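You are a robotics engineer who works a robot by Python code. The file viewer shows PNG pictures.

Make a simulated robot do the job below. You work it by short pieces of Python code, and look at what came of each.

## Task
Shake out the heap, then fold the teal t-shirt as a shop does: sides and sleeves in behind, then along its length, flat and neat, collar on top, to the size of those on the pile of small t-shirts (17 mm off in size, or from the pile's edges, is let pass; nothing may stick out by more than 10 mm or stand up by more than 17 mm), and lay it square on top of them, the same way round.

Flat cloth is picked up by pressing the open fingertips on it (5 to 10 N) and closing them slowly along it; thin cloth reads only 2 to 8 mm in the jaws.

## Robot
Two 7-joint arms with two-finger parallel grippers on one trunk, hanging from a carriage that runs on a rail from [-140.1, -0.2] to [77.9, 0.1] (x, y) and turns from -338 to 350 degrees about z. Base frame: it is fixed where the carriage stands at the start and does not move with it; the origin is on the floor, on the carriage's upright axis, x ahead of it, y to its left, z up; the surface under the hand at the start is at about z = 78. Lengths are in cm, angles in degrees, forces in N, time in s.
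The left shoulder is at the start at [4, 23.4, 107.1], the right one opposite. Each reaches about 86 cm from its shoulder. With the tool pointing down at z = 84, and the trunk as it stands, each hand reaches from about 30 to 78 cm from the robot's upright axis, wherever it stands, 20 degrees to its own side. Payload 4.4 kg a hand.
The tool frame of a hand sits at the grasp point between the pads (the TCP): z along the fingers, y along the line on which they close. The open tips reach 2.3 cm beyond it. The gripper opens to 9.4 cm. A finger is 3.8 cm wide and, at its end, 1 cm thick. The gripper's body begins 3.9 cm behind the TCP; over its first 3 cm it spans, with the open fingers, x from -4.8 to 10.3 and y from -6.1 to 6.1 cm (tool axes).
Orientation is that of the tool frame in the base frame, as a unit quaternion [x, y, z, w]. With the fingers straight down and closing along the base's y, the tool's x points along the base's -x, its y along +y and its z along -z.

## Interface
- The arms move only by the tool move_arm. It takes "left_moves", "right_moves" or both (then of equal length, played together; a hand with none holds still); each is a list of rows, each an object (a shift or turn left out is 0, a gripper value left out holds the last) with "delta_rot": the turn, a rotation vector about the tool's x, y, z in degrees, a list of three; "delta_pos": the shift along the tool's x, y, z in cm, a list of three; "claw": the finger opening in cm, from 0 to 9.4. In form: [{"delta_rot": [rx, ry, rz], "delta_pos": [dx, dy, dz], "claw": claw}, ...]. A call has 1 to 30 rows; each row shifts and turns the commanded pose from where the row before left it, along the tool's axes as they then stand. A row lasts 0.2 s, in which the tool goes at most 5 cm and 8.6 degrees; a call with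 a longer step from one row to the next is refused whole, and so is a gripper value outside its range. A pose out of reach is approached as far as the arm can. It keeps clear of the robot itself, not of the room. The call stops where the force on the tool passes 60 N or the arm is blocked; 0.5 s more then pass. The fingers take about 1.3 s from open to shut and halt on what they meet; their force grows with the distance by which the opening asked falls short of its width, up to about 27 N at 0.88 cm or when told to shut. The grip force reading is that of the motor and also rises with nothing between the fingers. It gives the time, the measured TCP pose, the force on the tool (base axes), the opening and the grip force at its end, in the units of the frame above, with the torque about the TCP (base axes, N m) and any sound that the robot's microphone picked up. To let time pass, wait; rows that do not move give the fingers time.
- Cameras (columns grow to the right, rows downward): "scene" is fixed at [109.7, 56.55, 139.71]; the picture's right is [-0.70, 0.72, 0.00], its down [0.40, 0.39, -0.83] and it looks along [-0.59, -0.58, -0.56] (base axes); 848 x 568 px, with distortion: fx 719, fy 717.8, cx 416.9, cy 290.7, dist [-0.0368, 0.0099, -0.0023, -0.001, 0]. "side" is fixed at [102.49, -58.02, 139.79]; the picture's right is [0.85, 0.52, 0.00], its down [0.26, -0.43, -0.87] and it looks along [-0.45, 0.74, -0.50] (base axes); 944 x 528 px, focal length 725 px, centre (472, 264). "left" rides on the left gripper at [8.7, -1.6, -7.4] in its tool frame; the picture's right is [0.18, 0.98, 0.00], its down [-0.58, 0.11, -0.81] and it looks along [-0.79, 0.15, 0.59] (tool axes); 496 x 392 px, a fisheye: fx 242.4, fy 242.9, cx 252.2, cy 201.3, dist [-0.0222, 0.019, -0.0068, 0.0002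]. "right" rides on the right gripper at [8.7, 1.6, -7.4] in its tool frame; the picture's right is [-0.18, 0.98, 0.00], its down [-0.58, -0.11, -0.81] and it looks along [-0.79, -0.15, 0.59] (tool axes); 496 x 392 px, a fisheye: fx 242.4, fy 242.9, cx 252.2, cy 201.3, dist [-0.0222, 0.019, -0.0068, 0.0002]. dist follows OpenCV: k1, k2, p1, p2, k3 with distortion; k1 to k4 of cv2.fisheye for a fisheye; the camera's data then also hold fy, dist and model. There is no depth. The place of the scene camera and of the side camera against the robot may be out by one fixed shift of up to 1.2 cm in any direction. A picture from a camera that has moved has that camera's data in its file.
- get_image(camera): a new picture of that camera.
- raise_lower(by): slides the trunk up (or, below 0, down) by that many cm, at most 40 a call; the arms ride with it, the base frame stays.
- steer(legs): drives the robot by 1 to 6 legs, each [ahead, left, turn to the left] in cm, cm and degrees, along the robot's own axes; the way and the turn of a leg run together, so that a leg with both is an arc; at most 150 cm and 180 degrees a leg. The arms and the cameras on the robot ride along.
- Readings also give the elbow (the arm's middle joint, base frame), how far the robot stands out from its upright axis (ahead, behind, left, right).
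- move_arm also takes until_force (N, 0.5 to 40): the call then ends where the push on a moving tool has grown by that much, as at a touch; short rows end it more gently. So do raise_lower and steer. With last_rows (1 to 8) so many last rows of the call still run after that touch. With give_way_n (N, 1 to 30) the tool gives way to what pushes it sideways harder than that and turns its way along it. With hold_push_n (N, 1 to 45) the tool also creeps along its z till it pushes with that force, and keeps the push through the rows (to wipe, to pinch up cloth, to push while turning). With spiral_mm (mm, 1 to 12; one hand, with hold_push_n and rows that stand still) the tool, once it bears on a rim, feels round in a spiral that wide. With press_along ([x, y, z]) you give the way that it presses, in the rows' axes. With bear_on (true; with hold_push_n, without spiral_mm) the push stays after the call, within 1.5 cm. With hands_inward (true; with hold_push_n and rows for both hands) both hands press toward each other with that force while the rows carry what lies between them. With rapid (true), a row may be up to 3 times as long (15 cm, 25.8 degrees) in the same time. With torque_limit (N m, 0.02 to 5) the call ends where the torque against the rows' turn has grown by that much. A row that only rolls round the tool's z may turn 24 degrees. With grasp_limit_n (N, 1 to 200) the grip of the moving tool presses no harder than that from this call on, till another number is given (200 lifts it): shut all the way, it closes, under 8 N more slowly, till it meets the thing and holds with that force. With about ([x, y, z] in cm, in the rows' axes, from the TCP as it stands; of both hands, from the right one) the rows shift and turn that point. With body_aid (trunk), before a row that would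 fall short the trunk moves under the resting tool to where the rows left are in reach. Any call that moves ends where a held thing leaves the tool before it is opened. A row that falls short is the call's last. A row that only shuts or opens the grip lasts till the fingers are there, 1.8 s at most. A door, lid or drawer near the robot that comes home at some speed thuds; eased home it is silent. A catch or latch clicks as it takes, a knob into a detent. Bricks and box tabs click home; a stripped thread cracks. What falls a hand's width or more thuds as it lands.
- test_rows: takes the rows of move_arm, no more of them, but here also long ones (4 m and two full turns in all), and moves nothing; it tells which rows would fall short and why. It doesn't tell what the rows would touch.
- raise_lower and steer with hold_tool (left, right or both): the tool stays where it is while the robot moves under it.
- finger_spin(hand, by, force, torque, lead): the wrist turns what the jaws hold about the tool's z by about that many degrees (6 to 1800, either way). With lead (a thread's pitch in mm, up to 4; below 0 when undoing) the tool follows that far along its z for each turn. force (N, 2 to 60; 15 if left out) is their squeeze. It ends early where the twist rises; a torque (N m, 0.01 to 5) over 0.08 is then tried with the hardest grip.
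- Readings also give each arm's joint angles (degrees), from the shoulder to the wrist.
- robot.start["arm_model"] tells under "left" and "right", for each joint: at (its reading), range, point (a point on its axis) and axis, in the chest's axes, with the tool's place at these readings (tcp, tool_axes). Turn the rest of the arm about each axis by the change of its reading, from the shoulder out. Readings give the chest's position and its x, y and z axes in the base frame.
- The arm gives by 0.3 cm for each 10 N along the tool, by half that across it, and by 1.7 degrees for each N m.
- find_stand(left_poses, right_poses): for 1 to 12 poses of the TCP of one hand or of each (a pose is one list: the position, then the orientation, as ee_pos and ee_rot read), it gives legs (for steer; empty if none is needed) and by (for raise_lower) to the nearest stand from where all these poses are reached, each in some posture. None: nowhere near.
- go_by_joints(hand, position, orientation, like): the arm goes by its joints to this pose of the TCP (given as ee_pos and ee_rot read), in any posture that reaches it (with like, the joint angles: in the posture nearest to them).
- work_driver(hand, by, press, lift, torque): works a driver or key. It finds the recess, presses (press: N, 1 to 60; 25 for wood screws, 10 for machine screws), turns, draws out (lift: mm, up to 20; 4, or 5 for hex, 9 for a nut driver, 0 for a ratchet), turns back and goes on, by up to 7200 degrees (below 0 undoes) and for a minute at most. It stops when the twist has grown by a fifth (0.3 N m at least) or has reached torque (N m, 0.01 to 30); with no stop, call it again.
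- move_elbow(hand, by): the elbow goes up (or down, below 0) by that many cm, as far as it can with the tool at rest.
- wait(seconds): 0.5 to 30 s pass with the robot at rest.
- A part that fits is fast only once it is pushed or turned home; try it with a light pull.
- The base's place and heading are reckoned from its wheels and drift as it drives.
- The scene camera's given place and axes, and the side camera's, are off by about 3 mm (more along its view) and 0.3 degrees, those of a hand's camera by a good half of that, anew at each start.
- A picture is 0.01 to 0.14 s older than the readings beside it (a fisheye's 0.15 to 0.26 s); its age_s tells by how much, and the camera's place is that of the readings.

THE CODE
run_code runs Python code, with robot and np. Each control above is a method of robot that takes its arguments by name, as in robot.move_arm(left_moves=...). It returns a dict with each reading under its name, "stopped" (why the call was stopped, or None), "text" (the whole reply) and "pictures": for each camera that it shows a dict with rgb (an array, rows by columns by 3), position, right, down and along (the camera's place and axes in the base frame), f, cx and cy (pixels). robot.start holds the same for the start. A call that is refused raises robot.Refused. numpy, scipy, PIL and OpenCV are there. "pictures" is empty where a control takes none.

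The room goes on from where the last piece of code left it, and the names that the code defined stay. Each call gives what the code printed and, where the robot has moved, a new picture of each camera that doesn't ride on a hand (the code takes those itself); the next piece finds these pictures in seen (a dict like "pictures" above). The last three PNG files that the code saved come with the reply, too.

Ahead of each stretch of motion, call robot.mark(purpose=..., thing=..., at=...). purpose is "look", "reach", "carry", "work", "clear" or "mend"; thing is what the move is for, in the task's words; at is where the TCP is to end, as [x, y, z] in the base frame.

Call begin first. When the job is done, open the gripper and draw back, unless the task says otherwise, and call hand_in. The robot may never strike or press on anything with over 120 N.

Request:
begin()

```text
The code runs in /workdir/runs/start0.
time_s: 0.0
left_ee_pos: [45.55, 27.46, 112.06]
left_ee_rot: [0.0, 1.0, 0.0, 0.0]
left_wrist_force: [0.0, 0.0, 0.0]
left_moment: [0.0, 0.0, 0.0]
left_opening: 9.39
left_gripper_force: 0.0
left_joint angles: [130.3, 52.4, -107.8, 107.1, 117.1, -97.3, 52.6]
left_elbow: [23.8, 51.3, 122.7]
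right_ee_pos: [54.68, -24.29, 109.6]
right_ee_rot: [0.001, 1.0, 0.0, 0.0]
right_wrist_force: [0.0, 0.0, 0.0]
right_moment: [0.0, 0.0, 0.0]
right_opening: 9.39
right_gripper_force: 0.0
right_joint angles: [118.1, 41.6, -102.0, 90.1, 110.8, -97.0, 47.6]
right_elbow: [30.8, -46.0, 120.7]
trunk travel left (down, up): [-20.8, 56.2]
robot x, y, heading: [0.13, 0.19, -0.1]
stands out: [60.0, 9.0, 59.0, 54.0]
chest position: [0.0, -0.0, 107.14]
chest axes: [[1.0, 0.0, 0.0], [0.0, 1.0, 0.0], [0.0, 0.0, 1.0]]
at 0 s; pictures: scene, side
```

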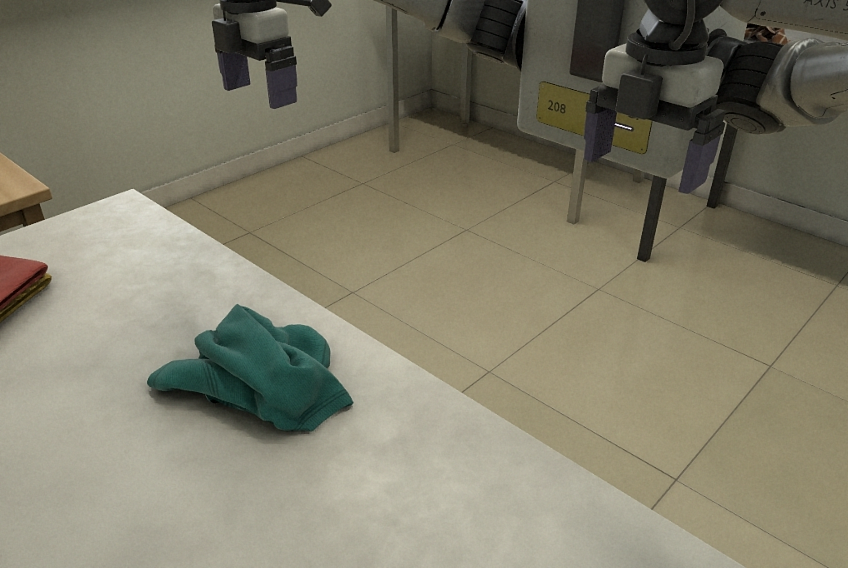

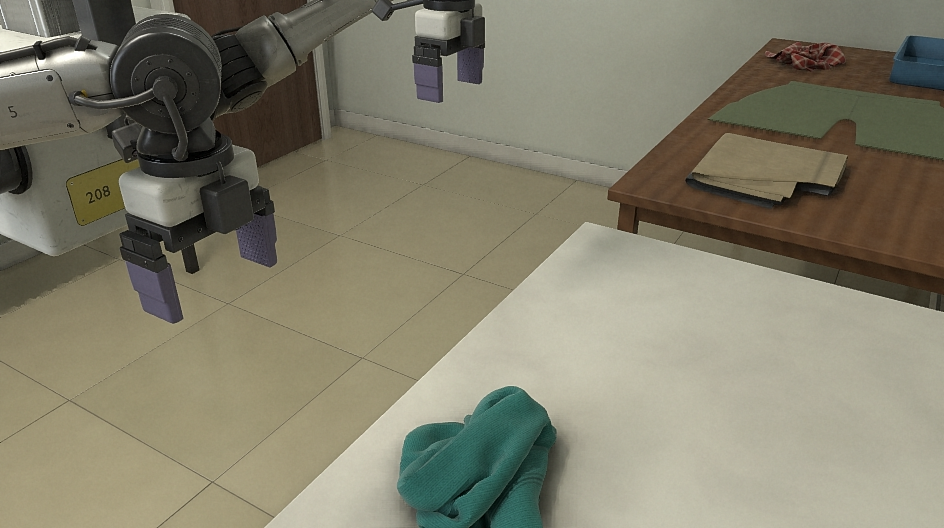

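```python
from PIL import Image
import cv2, json
print(robot.start.keys())
print({k:v for k,v in robot.start.items() if k not in('pictures','text')})
for c in ['left','right','scene','side']:
    r=robot.get_image(camera=c)
    p=r['pictures'][c]
    print(c,{k:v for k,v in p.items() if k!='rgb'})
    if c in('left','right'):
        Image.fromarray(p['rgb']).resize((992,784),Image.LANCZOS).save(c+'.png')
```

```text
dict_keys(['stopped', 'text', 'time_s', 'left_ee_pos', 'left_ee_rot', 'left_wrist_force', 'left_moment', 'left_opening', 'left_gripper_force', 'left_joint angles', 'left_elbow', 'right_ee_pos', 'right_ee_rot', 'right_wrist_force', 'right_moment', 'right_opening', 'right_gripper_force', 'right_joint angles', 'right_elbow', 'trunk travel left (down, up)', 'robot x, y, heading', 'stands out', 'chest position', 'chest axes', 'pictures', 'arm_model'])
{'stopped': None, 'time_s': 0.0, 'left_ee_pos': [45.55, 27.46, 112.06], 'left_ee_rot': [0.0, 1.0, 0.0, 0.0], 'left_wrist_force': [0.0, 0.0, 0.0], 'left_moment': [0.0, 0.0, 0.0], 'left_opening': 9.39, 'left_gripper_force': 0.0, 'left_joint angles': [130.3, 52.4, -107.8, 107.1, 117.1, -97.3, 52.6], 'left_elbow': [23.8, 51.3, 122.7], 'right_ee_pos': [54.68, -24.29, 109.6], 'right_ee_rot': [0.001, 1.0, 0.0, 0.0], 'right_wrist_force': [0.0, 0.0, 0.0], 'right_moment': [0.0, 0.0, 0.0], 'right_opening': 9.39, 'right_gripper_force': 0.0, 'right_joint angles': [118.1, 41.6, -102.0, 90.1, 110.8, -97.0, 47.6], 'right_elbow': [30.8, -46.0, 120.7], 'trunk travel left (down, up)': [-20.8, 56.2], 'robot x, y, heading': [0.13, 0.19, -0.1], 'stands out': [60.0, 9.0, 59.0, 54.0], 'chest position': [0.0, -0.0, 107.14], 'chest axes': [[1.0, 0.0, 0.0], [0.0, 1.0, 0.0], [0.0, 0.0, 1.0]], 'arm_model': {'left': {'at': [130.3, 52.41, -107.83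, 107.12, 117.12, -97.26, 52.65], 'range': [[-66.0, 170.0], [-23.0, 147.0], [-147.0, 147.0], [2.0, 144.0], [-164.0, 164.0], [-115.0, 115.0], [-172.0, 172.0]], 'point': [[4.0, 16.14, 0.0], [4.0, 23.44, 0.0], [9.23, 32.34, 4.44], [23.84, 51.29, 15.57], [32.22, 44.91, 18.31], [45.54, 27.47, 21.12], [45.54, 27.46, 15.62]], 'axis': [[0.0, -1.0, 0.0], [-0.6468, 0.0, 0.7627], [-0.4653, -0.7923, -0.3946], [0.4307, 0.1868, -0.883], [-0.6021, 0.7883, -0.1269], [-0.7947, -0.607, 0.0003], [-0.0001, 0.0005, 1.0]], 'slides': [False, False, False, False, False, False, False], 'tcp': [45.54, 27.46, 4.92], 'tool_axes': [[-1.0, -0.0003, -0.0001], [-0.0003, 1.0, -0.0005], [0.0001, -0.0005, -1.0]]}, 'right': {'at': [118.13, 41.63, -102.04, 90.07, 110.77, -97.0, 47.56], 'range': [[-66.0, 170.0], [-23.0, 147.0], [-147.0, 147.0], [2.0, 144.0], [-164.0, 164.0], [-115.0, 115.0], [-172.0, 172.0]], 'point': [[4.0, -16.14, 0.0], [4.0, -23.43, 0.0], [11.41, -30.9, 3.96], [30.78, -46.03, 13.58], [39.83, -40.48, 15.95], [54.67, -24.29, 18.65], [54.68, -24.29, 13.15]], 'axis': [[0.0, -1.0, 0.0], [0.4715, 0.0, -0.8819], [0.6591, -0.6644, 0.3524], [-0.3389, 0.156, 0.9278], [0.6706, 0.7317, 0.1219], [0.7372, -0.6757, 0.0007], [0.0006, -0.0004, -1.0]], 'slides': [False, False, False, False, False, False, False], 'tcp': [54.68, -24.29, 2.45], 'tool_axes': [[-1.0, 0.0012, -0.0006], [0.0012, 1.0, -0.0004], [0.0006, -0.0004, -1.0]]}}}
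left {'position': array([ 36.96,  25.91, 119.52]), 'right': array([-1.860e-01,  9.825e-01, -8.000e-04]), 'down': array([0.5816, 0.1108, 0.8059]), 'along': array([ 0.7919,  0.1494, -0.592 ]), 'f': 242.4, 'cx': 252.2, 'cy': 201.3, 'fy': 242.9, 'dist': array([-0.0222,  0.019 , -0.0068,  0.0002]), 'model': 'fisheye', 'age_s': 0.188}
right {'position': array([ 46.09, -22.61, 117.08]), 'right': array([ 1.838e-01,  9.830e-01, -6.000e-04]), 'down': array([ 0.5815, -0.1082,  0.8063]), 'along': array([ 0.7925, -0.1486, -0.5915]), 'f': 242.4, 'cx': 252.2, 'cy': 201.3, 'fy': 242.9, 'dist': array([-0.0222,  0.019 , -0.0068,  0.0002]), 'model': 'fisheye', 'age_s': 0.246}
scene {'position': array([109.7 ,  56.55, 139.71]), 'right': array([-0.6965,  0.7176,  0.    ]), 'down': array([ 0.4042,  0.3923, -0.8263]), 'along': array([-0.593 , -0.5755, -0.5632]), 'f': 719.0, 'cx': 416.9, 'cy': 290.7, 'fy': 717.8, 'dist': array([-0.0368,  0.0099, -0.0023, -0.001 ,  0.    ]), 'model': 'radial', 'age_s': 0.056}
side {'position': array([102.49, -58.02, 139.79]), 'right': array([0.8526, 0.5226, 0.    ]), 'down': array([ 0.2612, -0.4262, -0.8661]), 'along': array([-0.4526,  0.7384, -0.4999]), 'f': 725.3, 'cx': 472.0, 'cy': 264.0, 'age_s': 0.04}
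at 0 s; pictures: left.png, right.png
```

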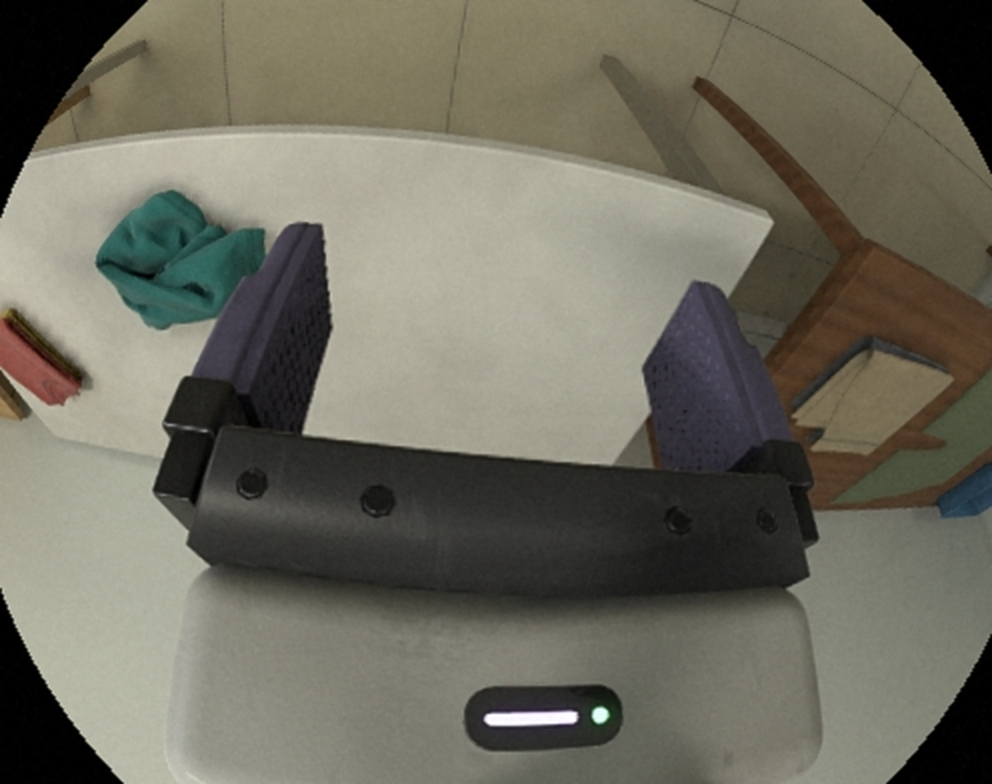

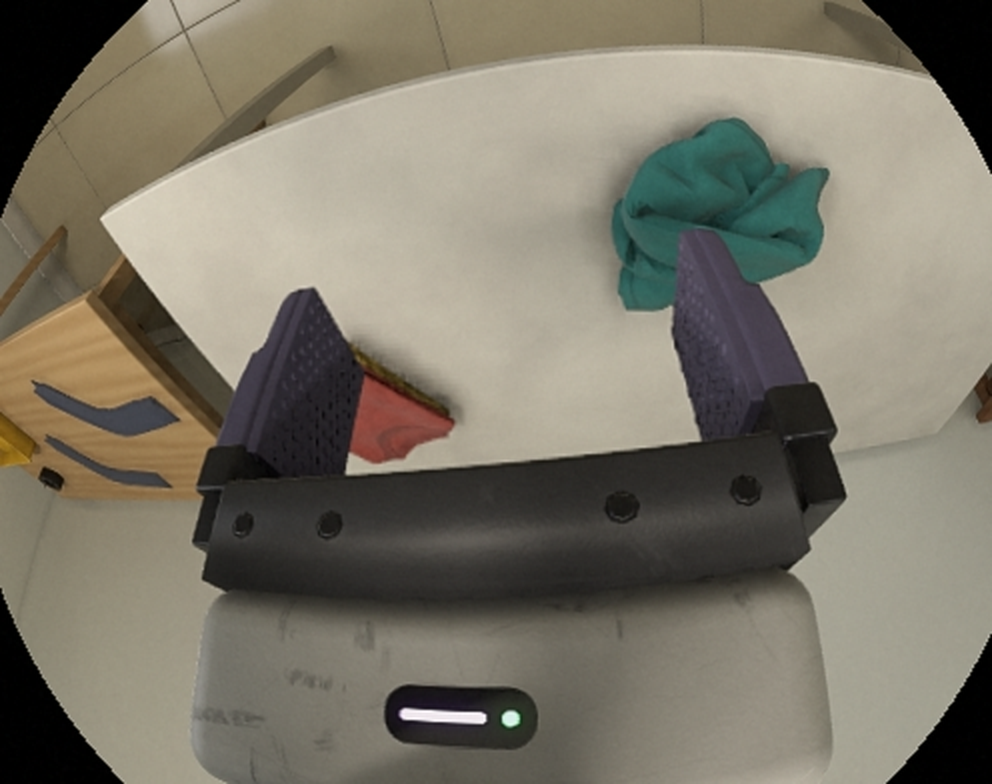

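```python
import numpy as np
from scipy.spatial.transform import Rotation as Rot
from PIL import Image, ImageDraw
def proj(p,P):
    P=np.asarray(P,float); sh=P.shape[:-1]; P=P.reshape(-1,3)
    d=P-np.array(p['position'])
    X=d@np.array(p['right']);Y=d@np.array(p['down']);Z=d@np.array(p['along'])
    fx=p['f'];fy=p.get('fy',fx);m=p.get('model')
    if m=='fisheye':
        r=np.hypot(X,Y)+1e-9;th=np.arctan2(r,Z);k=p['dist']
        td=th*(1+k[0]*th**2+k[1]*th**4+k[2]*th**6+k[3]*th**8)
        x=td*X/r;y=td*Y/r
        bad=th>1.45
    else:
        bad=Z<1
        Z=np.where(bad,1,Z)
        x=X/Z;y=Y/Z
        bad|=(x*x+y*y>1.2)
        if m=='radial':
            k1,k2,p1,p2,k3=p['dist'];r2=x*x+y*y
            g=1+k1*r2+k2*r2**2+k3*r2**3
            x,y=x*g+2*p1*x*y+p2*(r2+2*x*x), y*g+p1*(r2+2*y*y)+2*p2*x*y
    uv=np.stack([fx*x+p['cx'],fy*y+p['cy']],-1)
    uv[bad]=-1000
    return uv.reshape(sh+(2,))
def ray(p,u,v):
    fx=p['f'];fy=p.get('fy',fx);m=p.get('model')
    K=np.array([[fx,0,p['cx']],[0,fy,p['cy']],[0,0,1.]])
    if m=='fisheye':
        x=(u-p['cx'])/fx;y=(v-p['cy'])/fy;td=np.hypot(x,y)+1e-9;th=td;k=p['dist']
        for i in range(20): th=td/(1+k[0]*th**2+k[1]*th**4+k[2]*th**6+k[3]*th**8)
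        d=np.array([np.sin(th)*x/td,np.sin(th)*y/td,np.cos(th)])
    elif m=='radial':
        q=cv2.undistortPoints(np.array([[[u,v]]],float),K,np.array(p['dist']))[0,0]; d=np.array([q[0],q[1],1])
    else: d=np.array([(u-p['cx'])/fx,(v-p['cy'])/fy,1])
    w=d[0]*np.array(p['right'])+d[1]*np.array(p['down'])+d[2]*np.array(p['along'])
    return np.array(p['position'],float),w/np.linalg.norm(w)
def onz(p,u,v,z=78.):
    o,d=ray(p,u,v); return o+d*(z-o[2])/d[2]
def tri(*obs):
    A=np.zeros((3,3));b=np.zeros(3);R=[]
    for p,u,v in obs:
        o,d=ray(p,u,v);M=np.eye(3)-np.outer(d,d);A+=M;b+=M@o;R.append((o,M))
    X=np.linalg.solve(A,b)
    return X.round(2),[round(float(np.linalg.norm(M@(X-o))),2) for o,M in R]
def ortho(p,xr=(25,115),yr=(-75,75),z=78.,s=8,grid=10,draw=True):
    # picture: up=+x, left=+y
    H=int((xr[1]-xr[0])*s);W=int((yr[1]-yr[0])*s)
    xs=xr[1]-(np.arange(H)+.5)/s;ys=yr[1]-(np.arange(W)+.5)/s
    Yg,Xg=np.meshgrid(ys,xs)
    uv=proj(p,np.stack([Xg,Yg,np.full_like(Xg,z)],-1)).astype(np.float32)
    im=cv2.remap(np.ascontiguousarray(p['rgb']),uv[...,0],uv[...,1],cv2.INTER_CUBIC)
    if draw:
        ov=im.copy()
        for x in range(int(np.ceil(xr[0]/grid)*grid),int(xr[1])+1,grid):
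            r=int((xr[1]-x)*s);cv2.line(ov,(0,r),(W,r),(255,255,0),1)
        for y in range(int(np.ceil(yr[0]/grid)*grid),int(yr[1])+1,grid):
            c=int((yr[1]-y)*s);cv2.line(ov,(c,0),(c,H),(255,255,0),1)
        im=cv2.addWeighted(im,.72,ov,.28,0)
        for x in range(int(np.ceil(xr[0]/grid)*grid),int(xr[1])+1,grid):
            r=int((xr[1]-x)*s);cv2.putText(im,str(x),(2,r-2),0,.4,(255,0,255),1,cv2.LINE_AA)
        for y in range(int(np.ceil(yr[0]/grid)*grid),int(yr[1])+1,grid):
            c=int((yr[1]-y)*s);cv2.putText(im,str(y),(c+2,12),0,.4,(255,0,255),1,cv2.LINE_AA)
    return im
def save(im,n): Image.fromarray(np.ascontiguousarray(im)).save(n)
def pic(c): return robot.get_image(camera=c)['pictures'][c]
def crop(p,box,k=4,gain=1.0):
    im=p['rgb'][box[1]:box[3],box[0]:box[2]]
    im=np.clip(im.astype(float)*gain,0,255).astype(np.uint8)
    return cv2.resize(im,None,fx=k,fy=k,interpolation=cv2.INTER_CUBIC)
P0={c:pic(c) for c in ['left','right','scene','side']}
save(np.vstack([ortho(P0['scene'],s=6),ortho(P0['side'],s=6)]),'o1.png')
save(np.vstack([ortho(P0['left'],s=6),ortho(P0['right'],s=6)]),'o2.png')
```

```text
at 0 s; pictures: o1.png, o2.png
```

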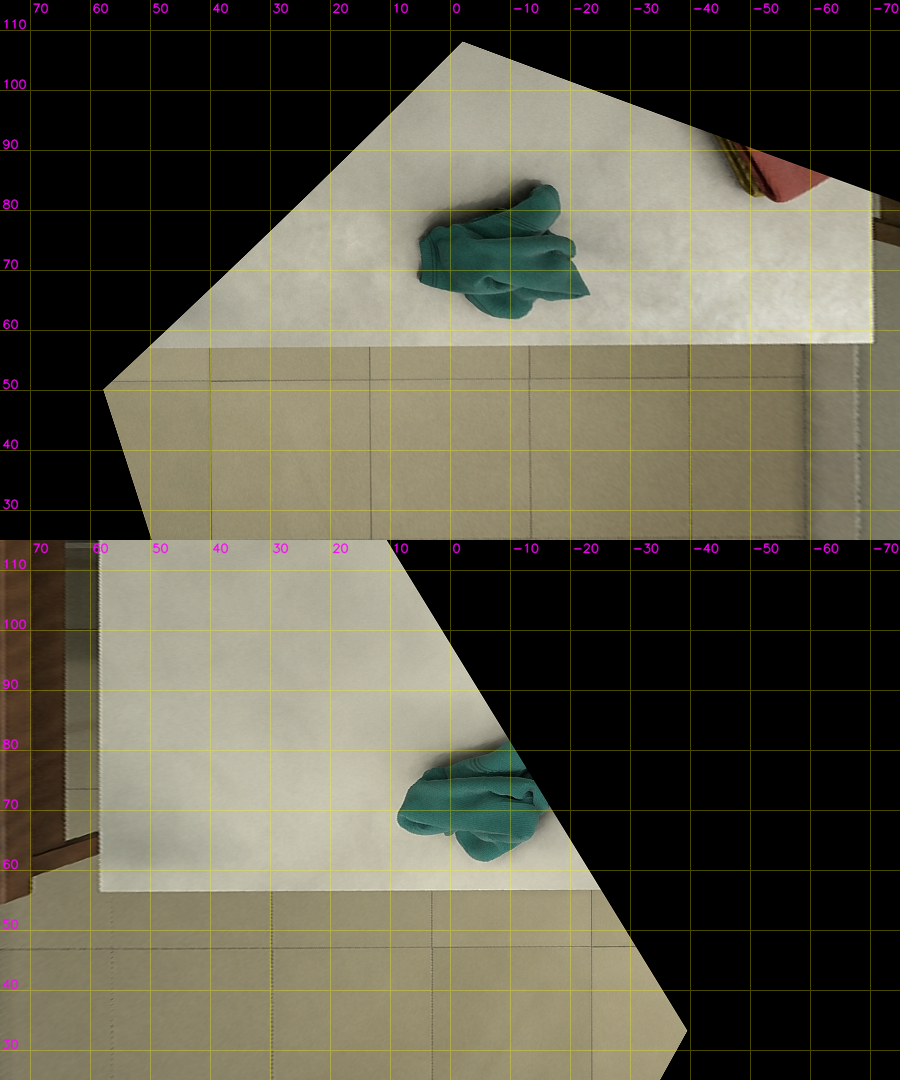

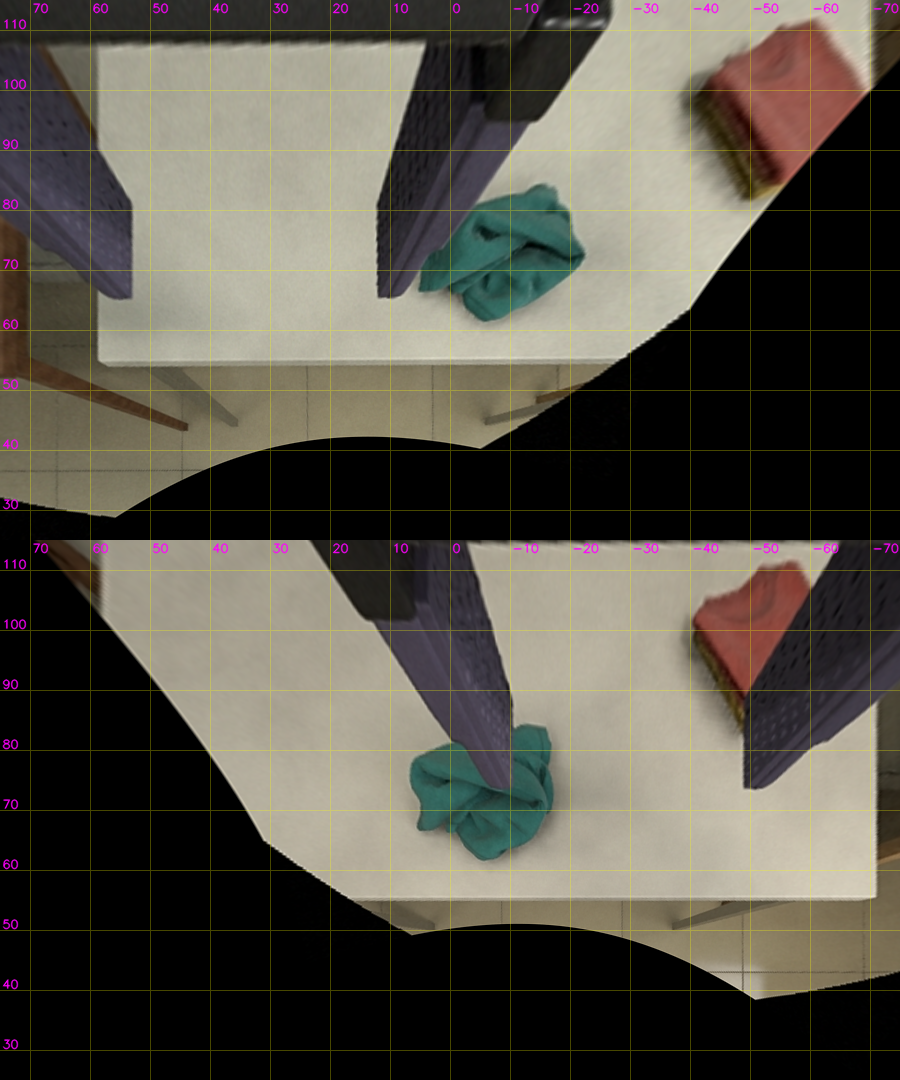

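```python
def avg(c,n=6):
    ps=[pic(c) for i in range(n)]
    p=dict(ps[-1]); p['rgb']=np.mean([q['rgb'].astype(float) for q in ps],0).round().astype(np.uint8); return p
P0={c:avg(c,4) for c in ['left','right','scene','side']}
save(crop(P0['scene'],(130,285,370,450),5,1.6),'a.png')
save(crop(P0['side'],(380,370,580,528),5,1.5),'b.png')
save(np.hstack([crop(P0['left'],(35,80,150,180),6,1.5),crop(P0['right'],(295,55,425,155),6,1.5)]),'c.png')
print(robot.get_image(camera='left')['time_s'])
```

```text
Traceback (most recent call last):
  File "code3", line 9, in <module>
    print(robot.get_image(camera='left')['time_s'])
          ~~~~~~~~~~~~~~~~~~~~~~~~~~~~~~^^^^^^^^^^
KeyError: 'time_s'
at 0 s; pictures: a.png, b.png, c.png
```

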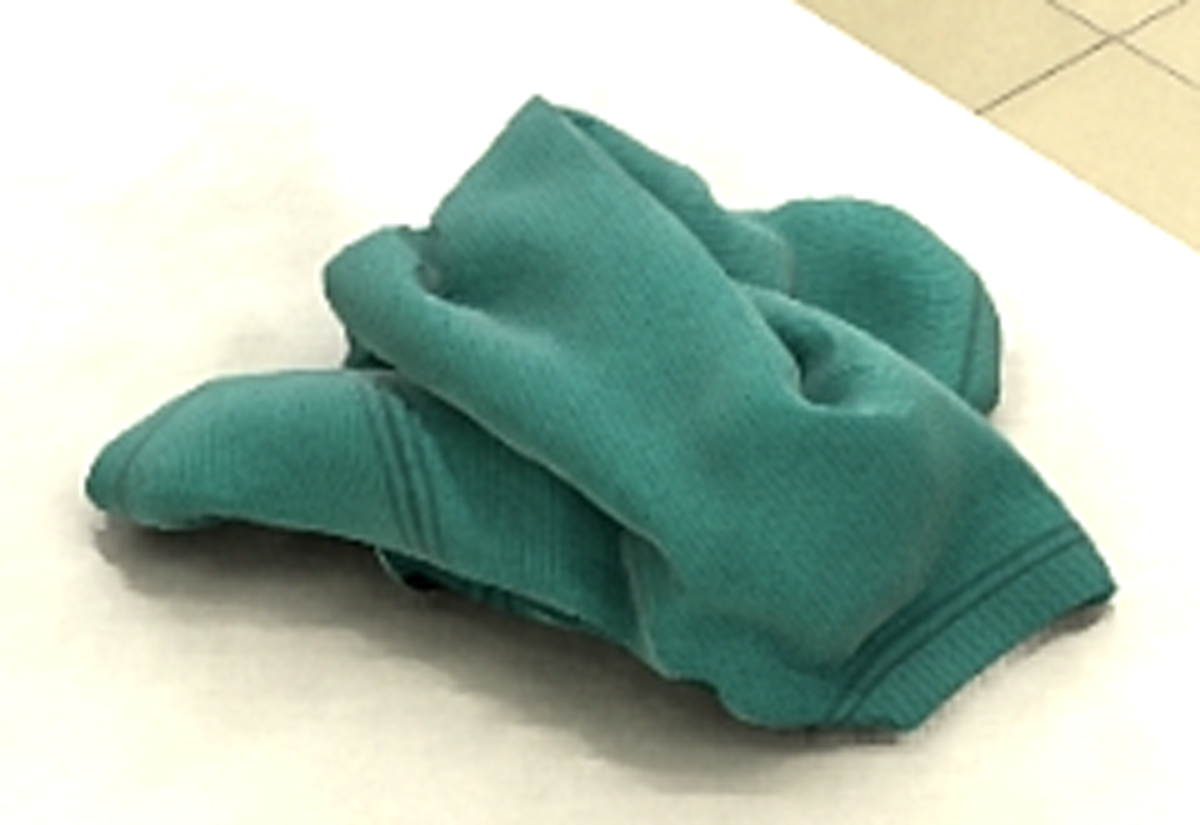

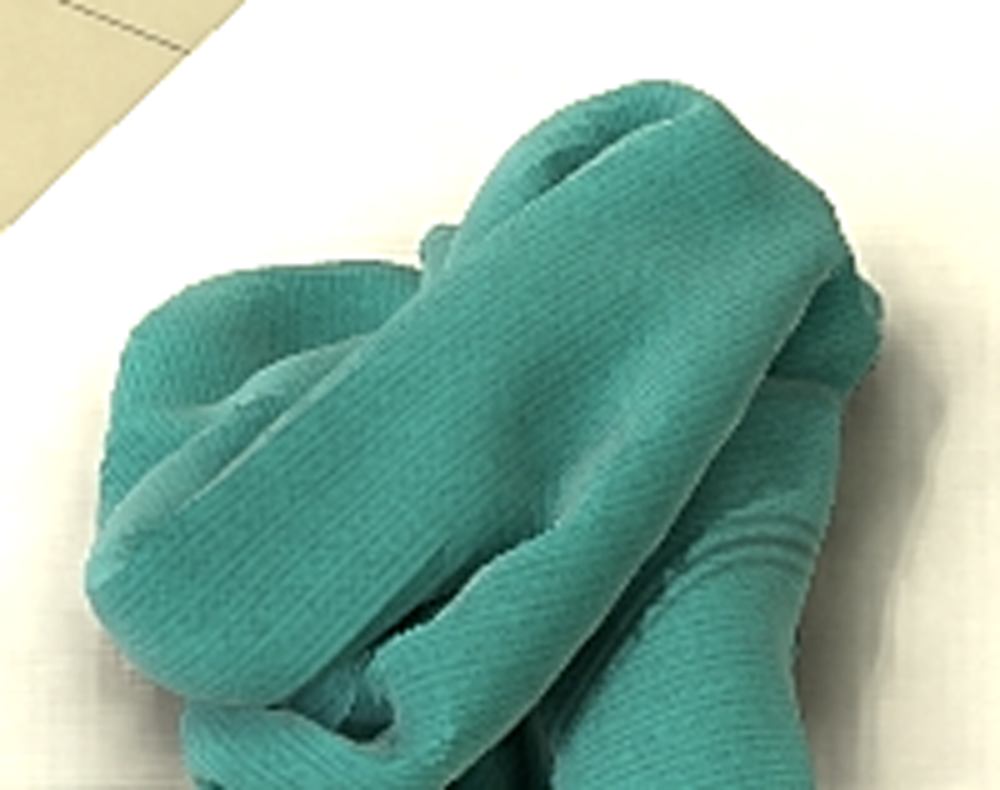

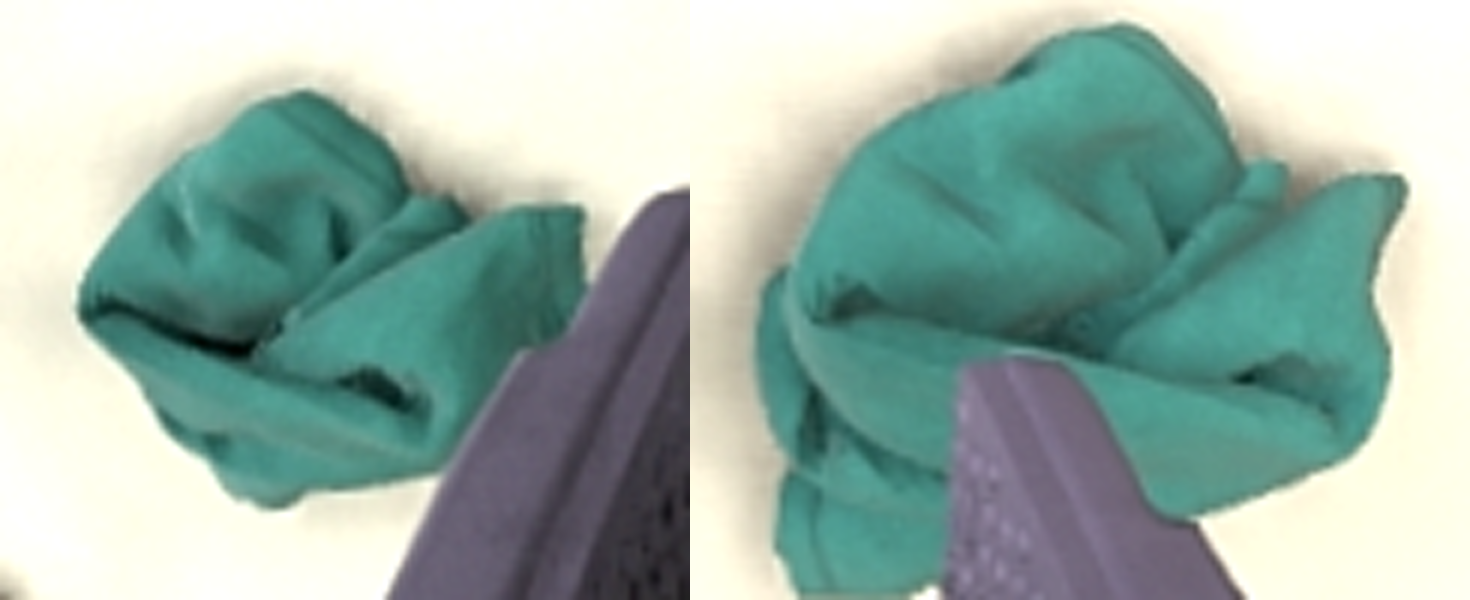

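```python
print(tri((P0['scene'],570,150),(P0['side'],50,252)))
robot.mark(purpose='reach',thing='teal t-shirt heap',at=[83.7,-24.3,109.6])
S=robot.steer(legs=[[29,0,0]])
print(S['text'])
P1={c:avg(c,4) for c in ['left','right']}
save(cv2.resize(P1['right']['rgb'],None,fx=2.5,fy=2.5,interpolation=cv2.INTER_CUBIC),'a.png')
save(np.vstack([ortho(P1['left'],xr=(45,135),s=6),ortho(P1['right'],xr=(45,135),s=6)]),'o2.png')
```

```text
(array([ -0.43, -10.23,  86.64]), [0.64, 0.64])
time_s: 2.4
left_ee_pos: [74.8, 27.43, 112.07]
left_ee_rot: [0.0, 1.0, -0.001, 0.0]
left_wrist_force: [0.4, 0.1, 1.6]
left_moment: [-0.1, -0.05, -0.12]
left_opening: 9.39
left_gripper_force: 0.1
left_joint angles: [130.3, 52.4, -107.8, 107.1, 117.1, -97.3, 52.7]
left_elbow: [53.1, 51.3, 122.7]
right_ee_pos: [83.94, -24.33, 109.63]
right_ee_rot: [0.001, 1.0, 0.0, 0.001]
right_wrist_force: [1.5, -0.5, -0.3]
right_moment: [-0.12, 0.1, -0.15]
right_opening: 9.39
right_gripper_force: 0.1
right_joint angles: [118.1, 41.6, -102.0, 90.1, 110.8, -97.0, 47.6]
right_elbow: [60.0, -46.0, 120.69]
trunk travel left (down, up): [-20.8, 56.2]
robot x, y, heading: [29.31, -0.06, 0.3]
stands out: [60.0, 9.0, 59.0, 54.0]
chest position: [29.26, -0.03, 107.15]
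chest axes: [[1.0, -0.0001, 0.0004], [0.0001, 1.0, -0.0004], [-0.0004, 0.0004, 1.0]]
at 2 s; pictures: scene, side, a.png, o2.png
```

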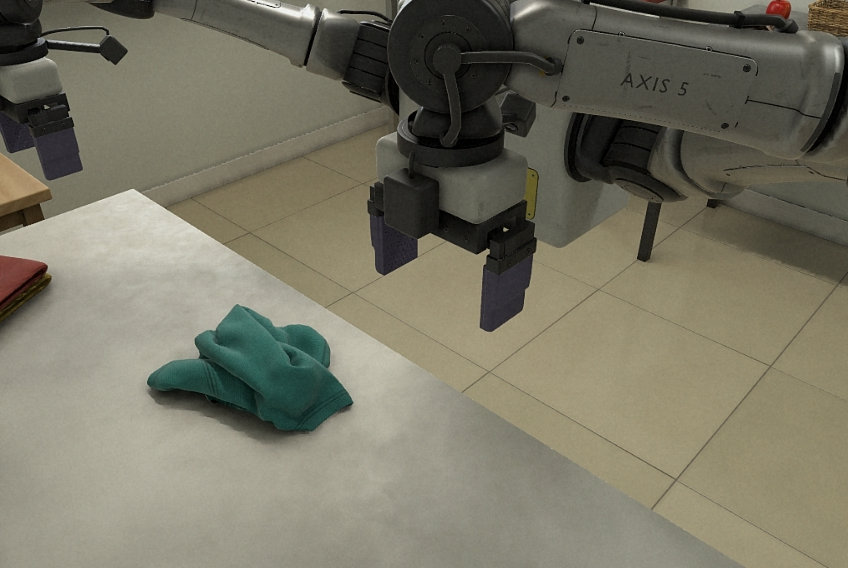

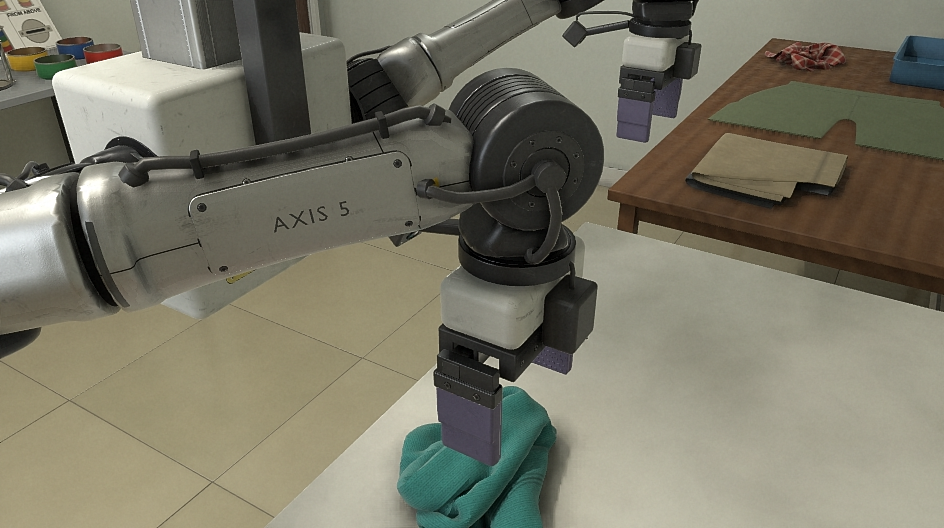

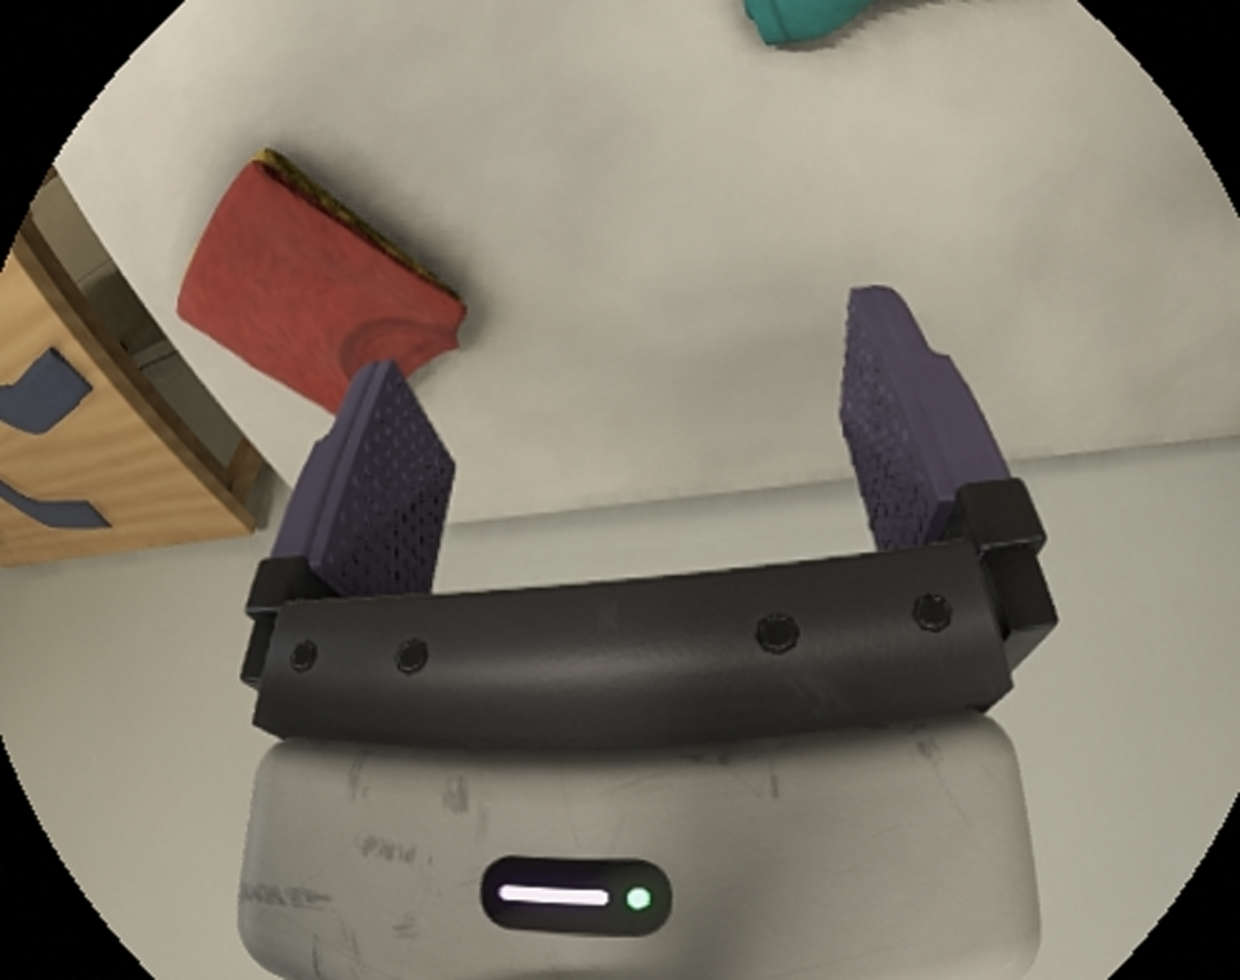

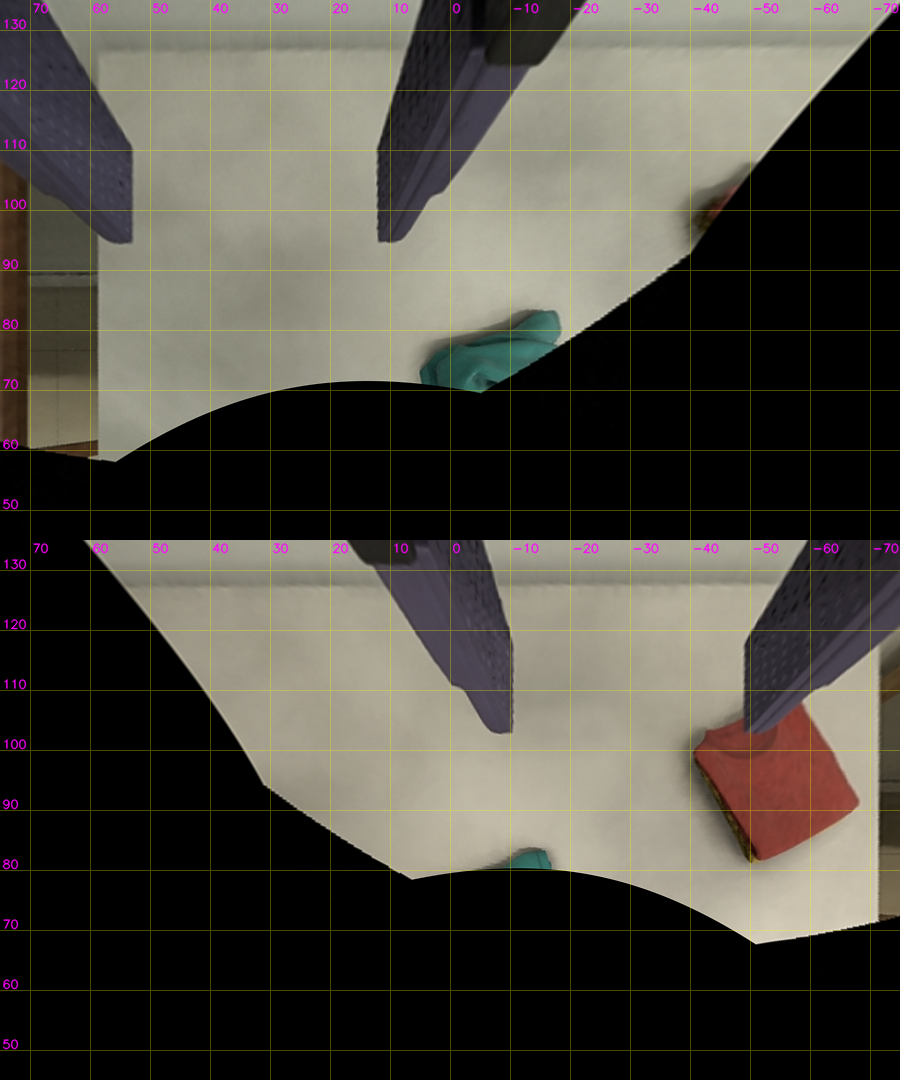

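```python
save(crop(P1['right'],(60,50,200,180),8,1.4),'a.png')
save(np.hstack([crop(P0['scene'],(0,240,70,330),8,1.5),crop(P0['right'],(165,160,240,250),8,1.4)]),'b.png')
save(crop(P0['left'],(0,140,60,215),12,1.4),'c.png')
```

```text
at 2 s; pictures: a.png, b.png, c.png
```

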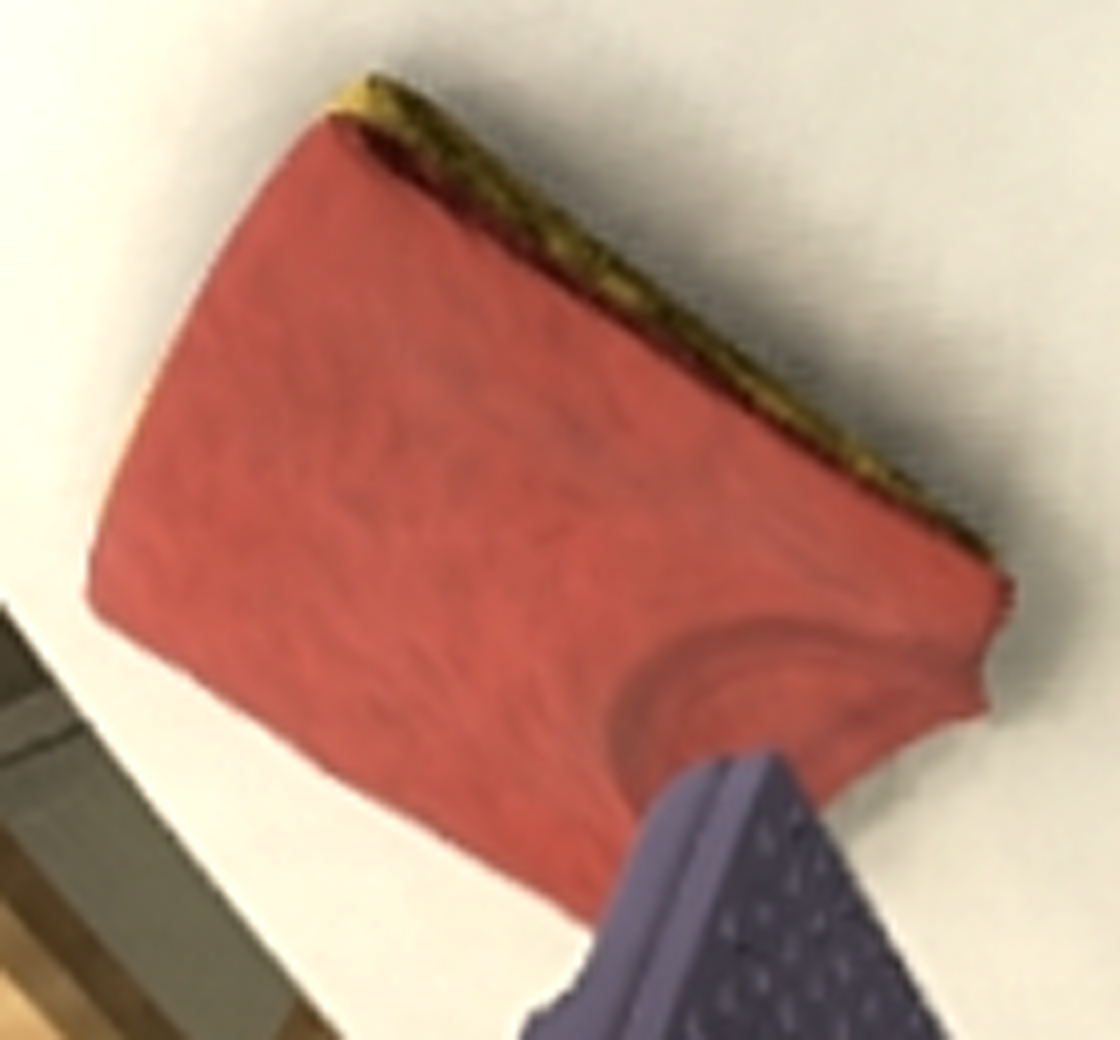

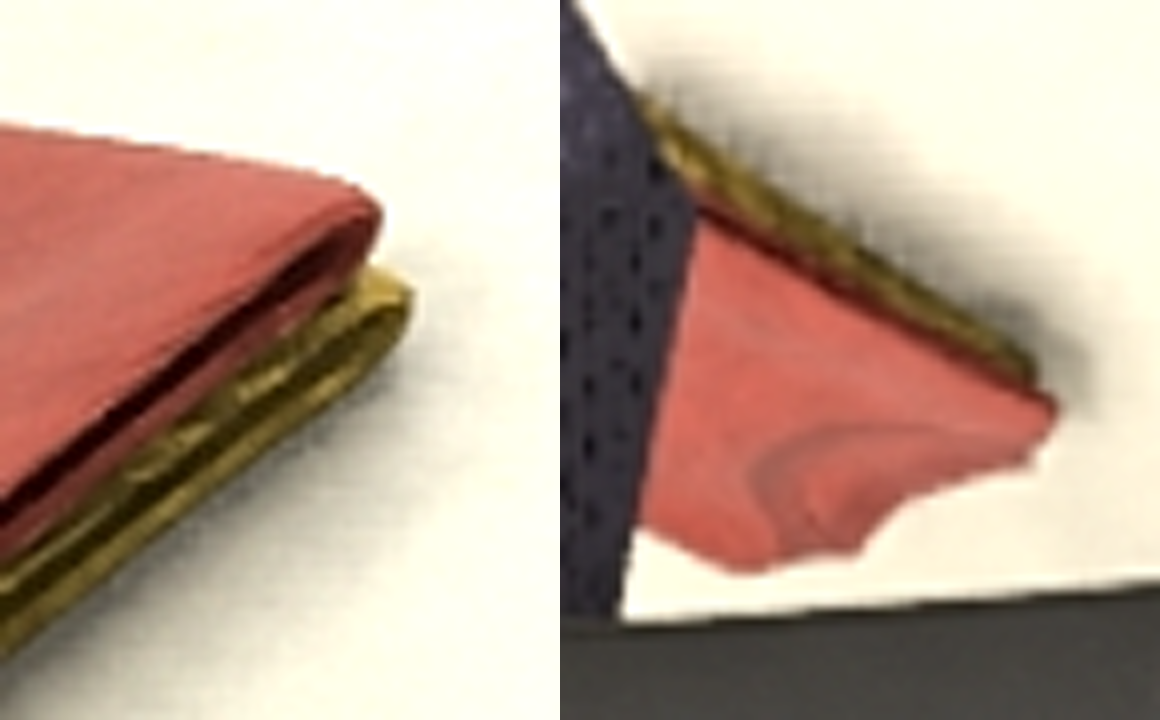

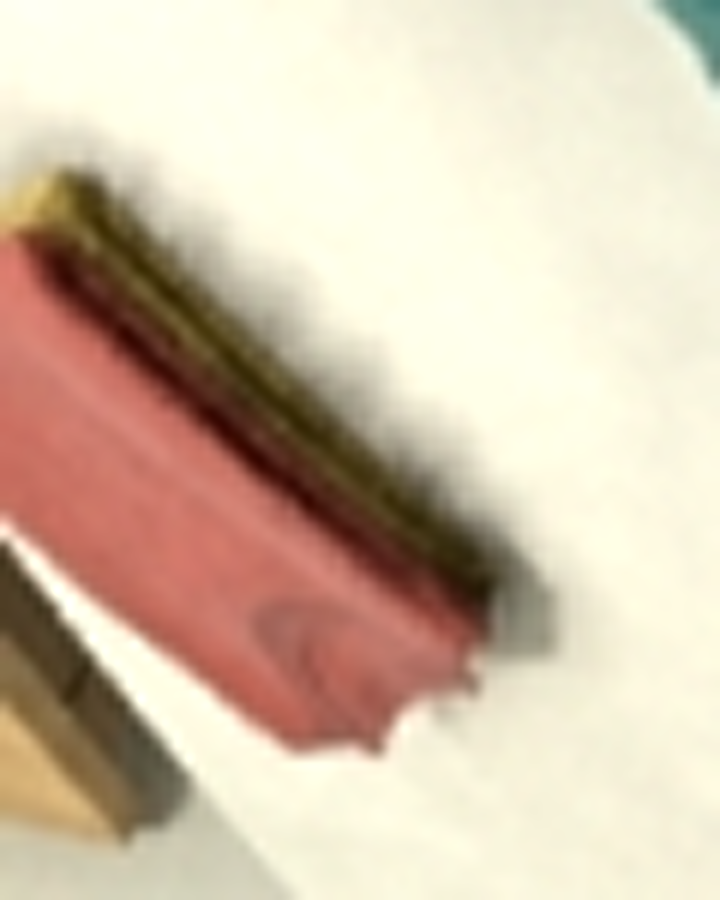

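```python
def cp(p,box,k,x,y): return (p,box[0]+(x+.5)/k-.5,box[1]+(y+.5)/k-.5)
r1=lambda x,y:cp(P1['right'],(60,50),8,x,y)
sc=lambda x,y:cp(P0['scene'],(0,240),8,x,y)
r0=lambda x,y:cp(P0['right'],(165,160),8,x-560,y)
l0=lambda x,y:cp(P0['left'],(0,140),12,x,y)
print('red fold corner',tri(r1(332,120),sc(378,205),l0(25,238)))
print('yel fold corner',tri(r1(372,78),sc(410,295),l0(70,175)))
print('collar pt L',tri(r1(988,712),r0(1033,463),l0(478,690)))
print('shoulder L',tri(r1(1013,582),r0(1058,405),l0(485,635)))
print('collar pt R',tri(r0(860,553),l0(380,752)))
print('collar low',tri(r1(615,705),r0(752,468),l0(255,620)))
save(np.hstack([ortho(P1['right'],xr=(75,112),yr=(-70,-33),z=81.8,s=16,grid=5),ortho(P0['left'],xr=(75,112),yr=(-70,-33),z=81.8,s=16,grid=5)]),'a.png')
# heap
s_=lambda x,y:cp(P0['scene'],(130,285),5,x,y)
d_=lambda x,y:cp(P0['side'],(380,370),5,x,y)
hl=lambda x,y:cp(P0['left'],(35,80),6,x,y)
hr=lambda x,y:cp(P0['right'],(295,55),6,x-690,y)
print('hem corner',tri(s_(1113,592),hl(583,208),hr(1405,180)))
print('peak',tri(s_(538,98),hl(82,305),hr(812,315)))
print('small tip',tri(hl(435,197),hr(1275,165),d_(430,230)))
print('near sleeve',tri(hl(300,92),hr(1110,25)))
```

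```text
red fold corner (array([ 81.9 , -50.42,  80.13]), [0.53, 0.42, 0.15])
yel fold corner (array([ 81.84, -50.5 ,  77.82]), [0.57, 0.48, 0.18])
collar pt L (array([101.12, -41.25,  80.65]), [0.2, 0.17, 0.18])
shoulder L (array([ 98.07, -39.35,  80.38]), [0.1, 0.04, 0.12])
collar pt R (array([105.55, -49.33,  80.88]), [0.06, 0.06])
collar low (array([ 98.31, -50.62,  81.19]), [0.18, 0.28, 0.19])
hem corner (array([67.19,  4.99, 77.53]), [0.72, 0.32, 0.62])
peak (array([ 68.57, -16.79,  82.44]), [0.74, 0.47, 0.63])
small tip (array([65.92, -0.36, 78.73]), [0.3, 0.06, 0.26])
near sleeve (array([61.56, -6.05, 77.99]), [0.07, 0.07])
at 2 s; pictures: a.png
```

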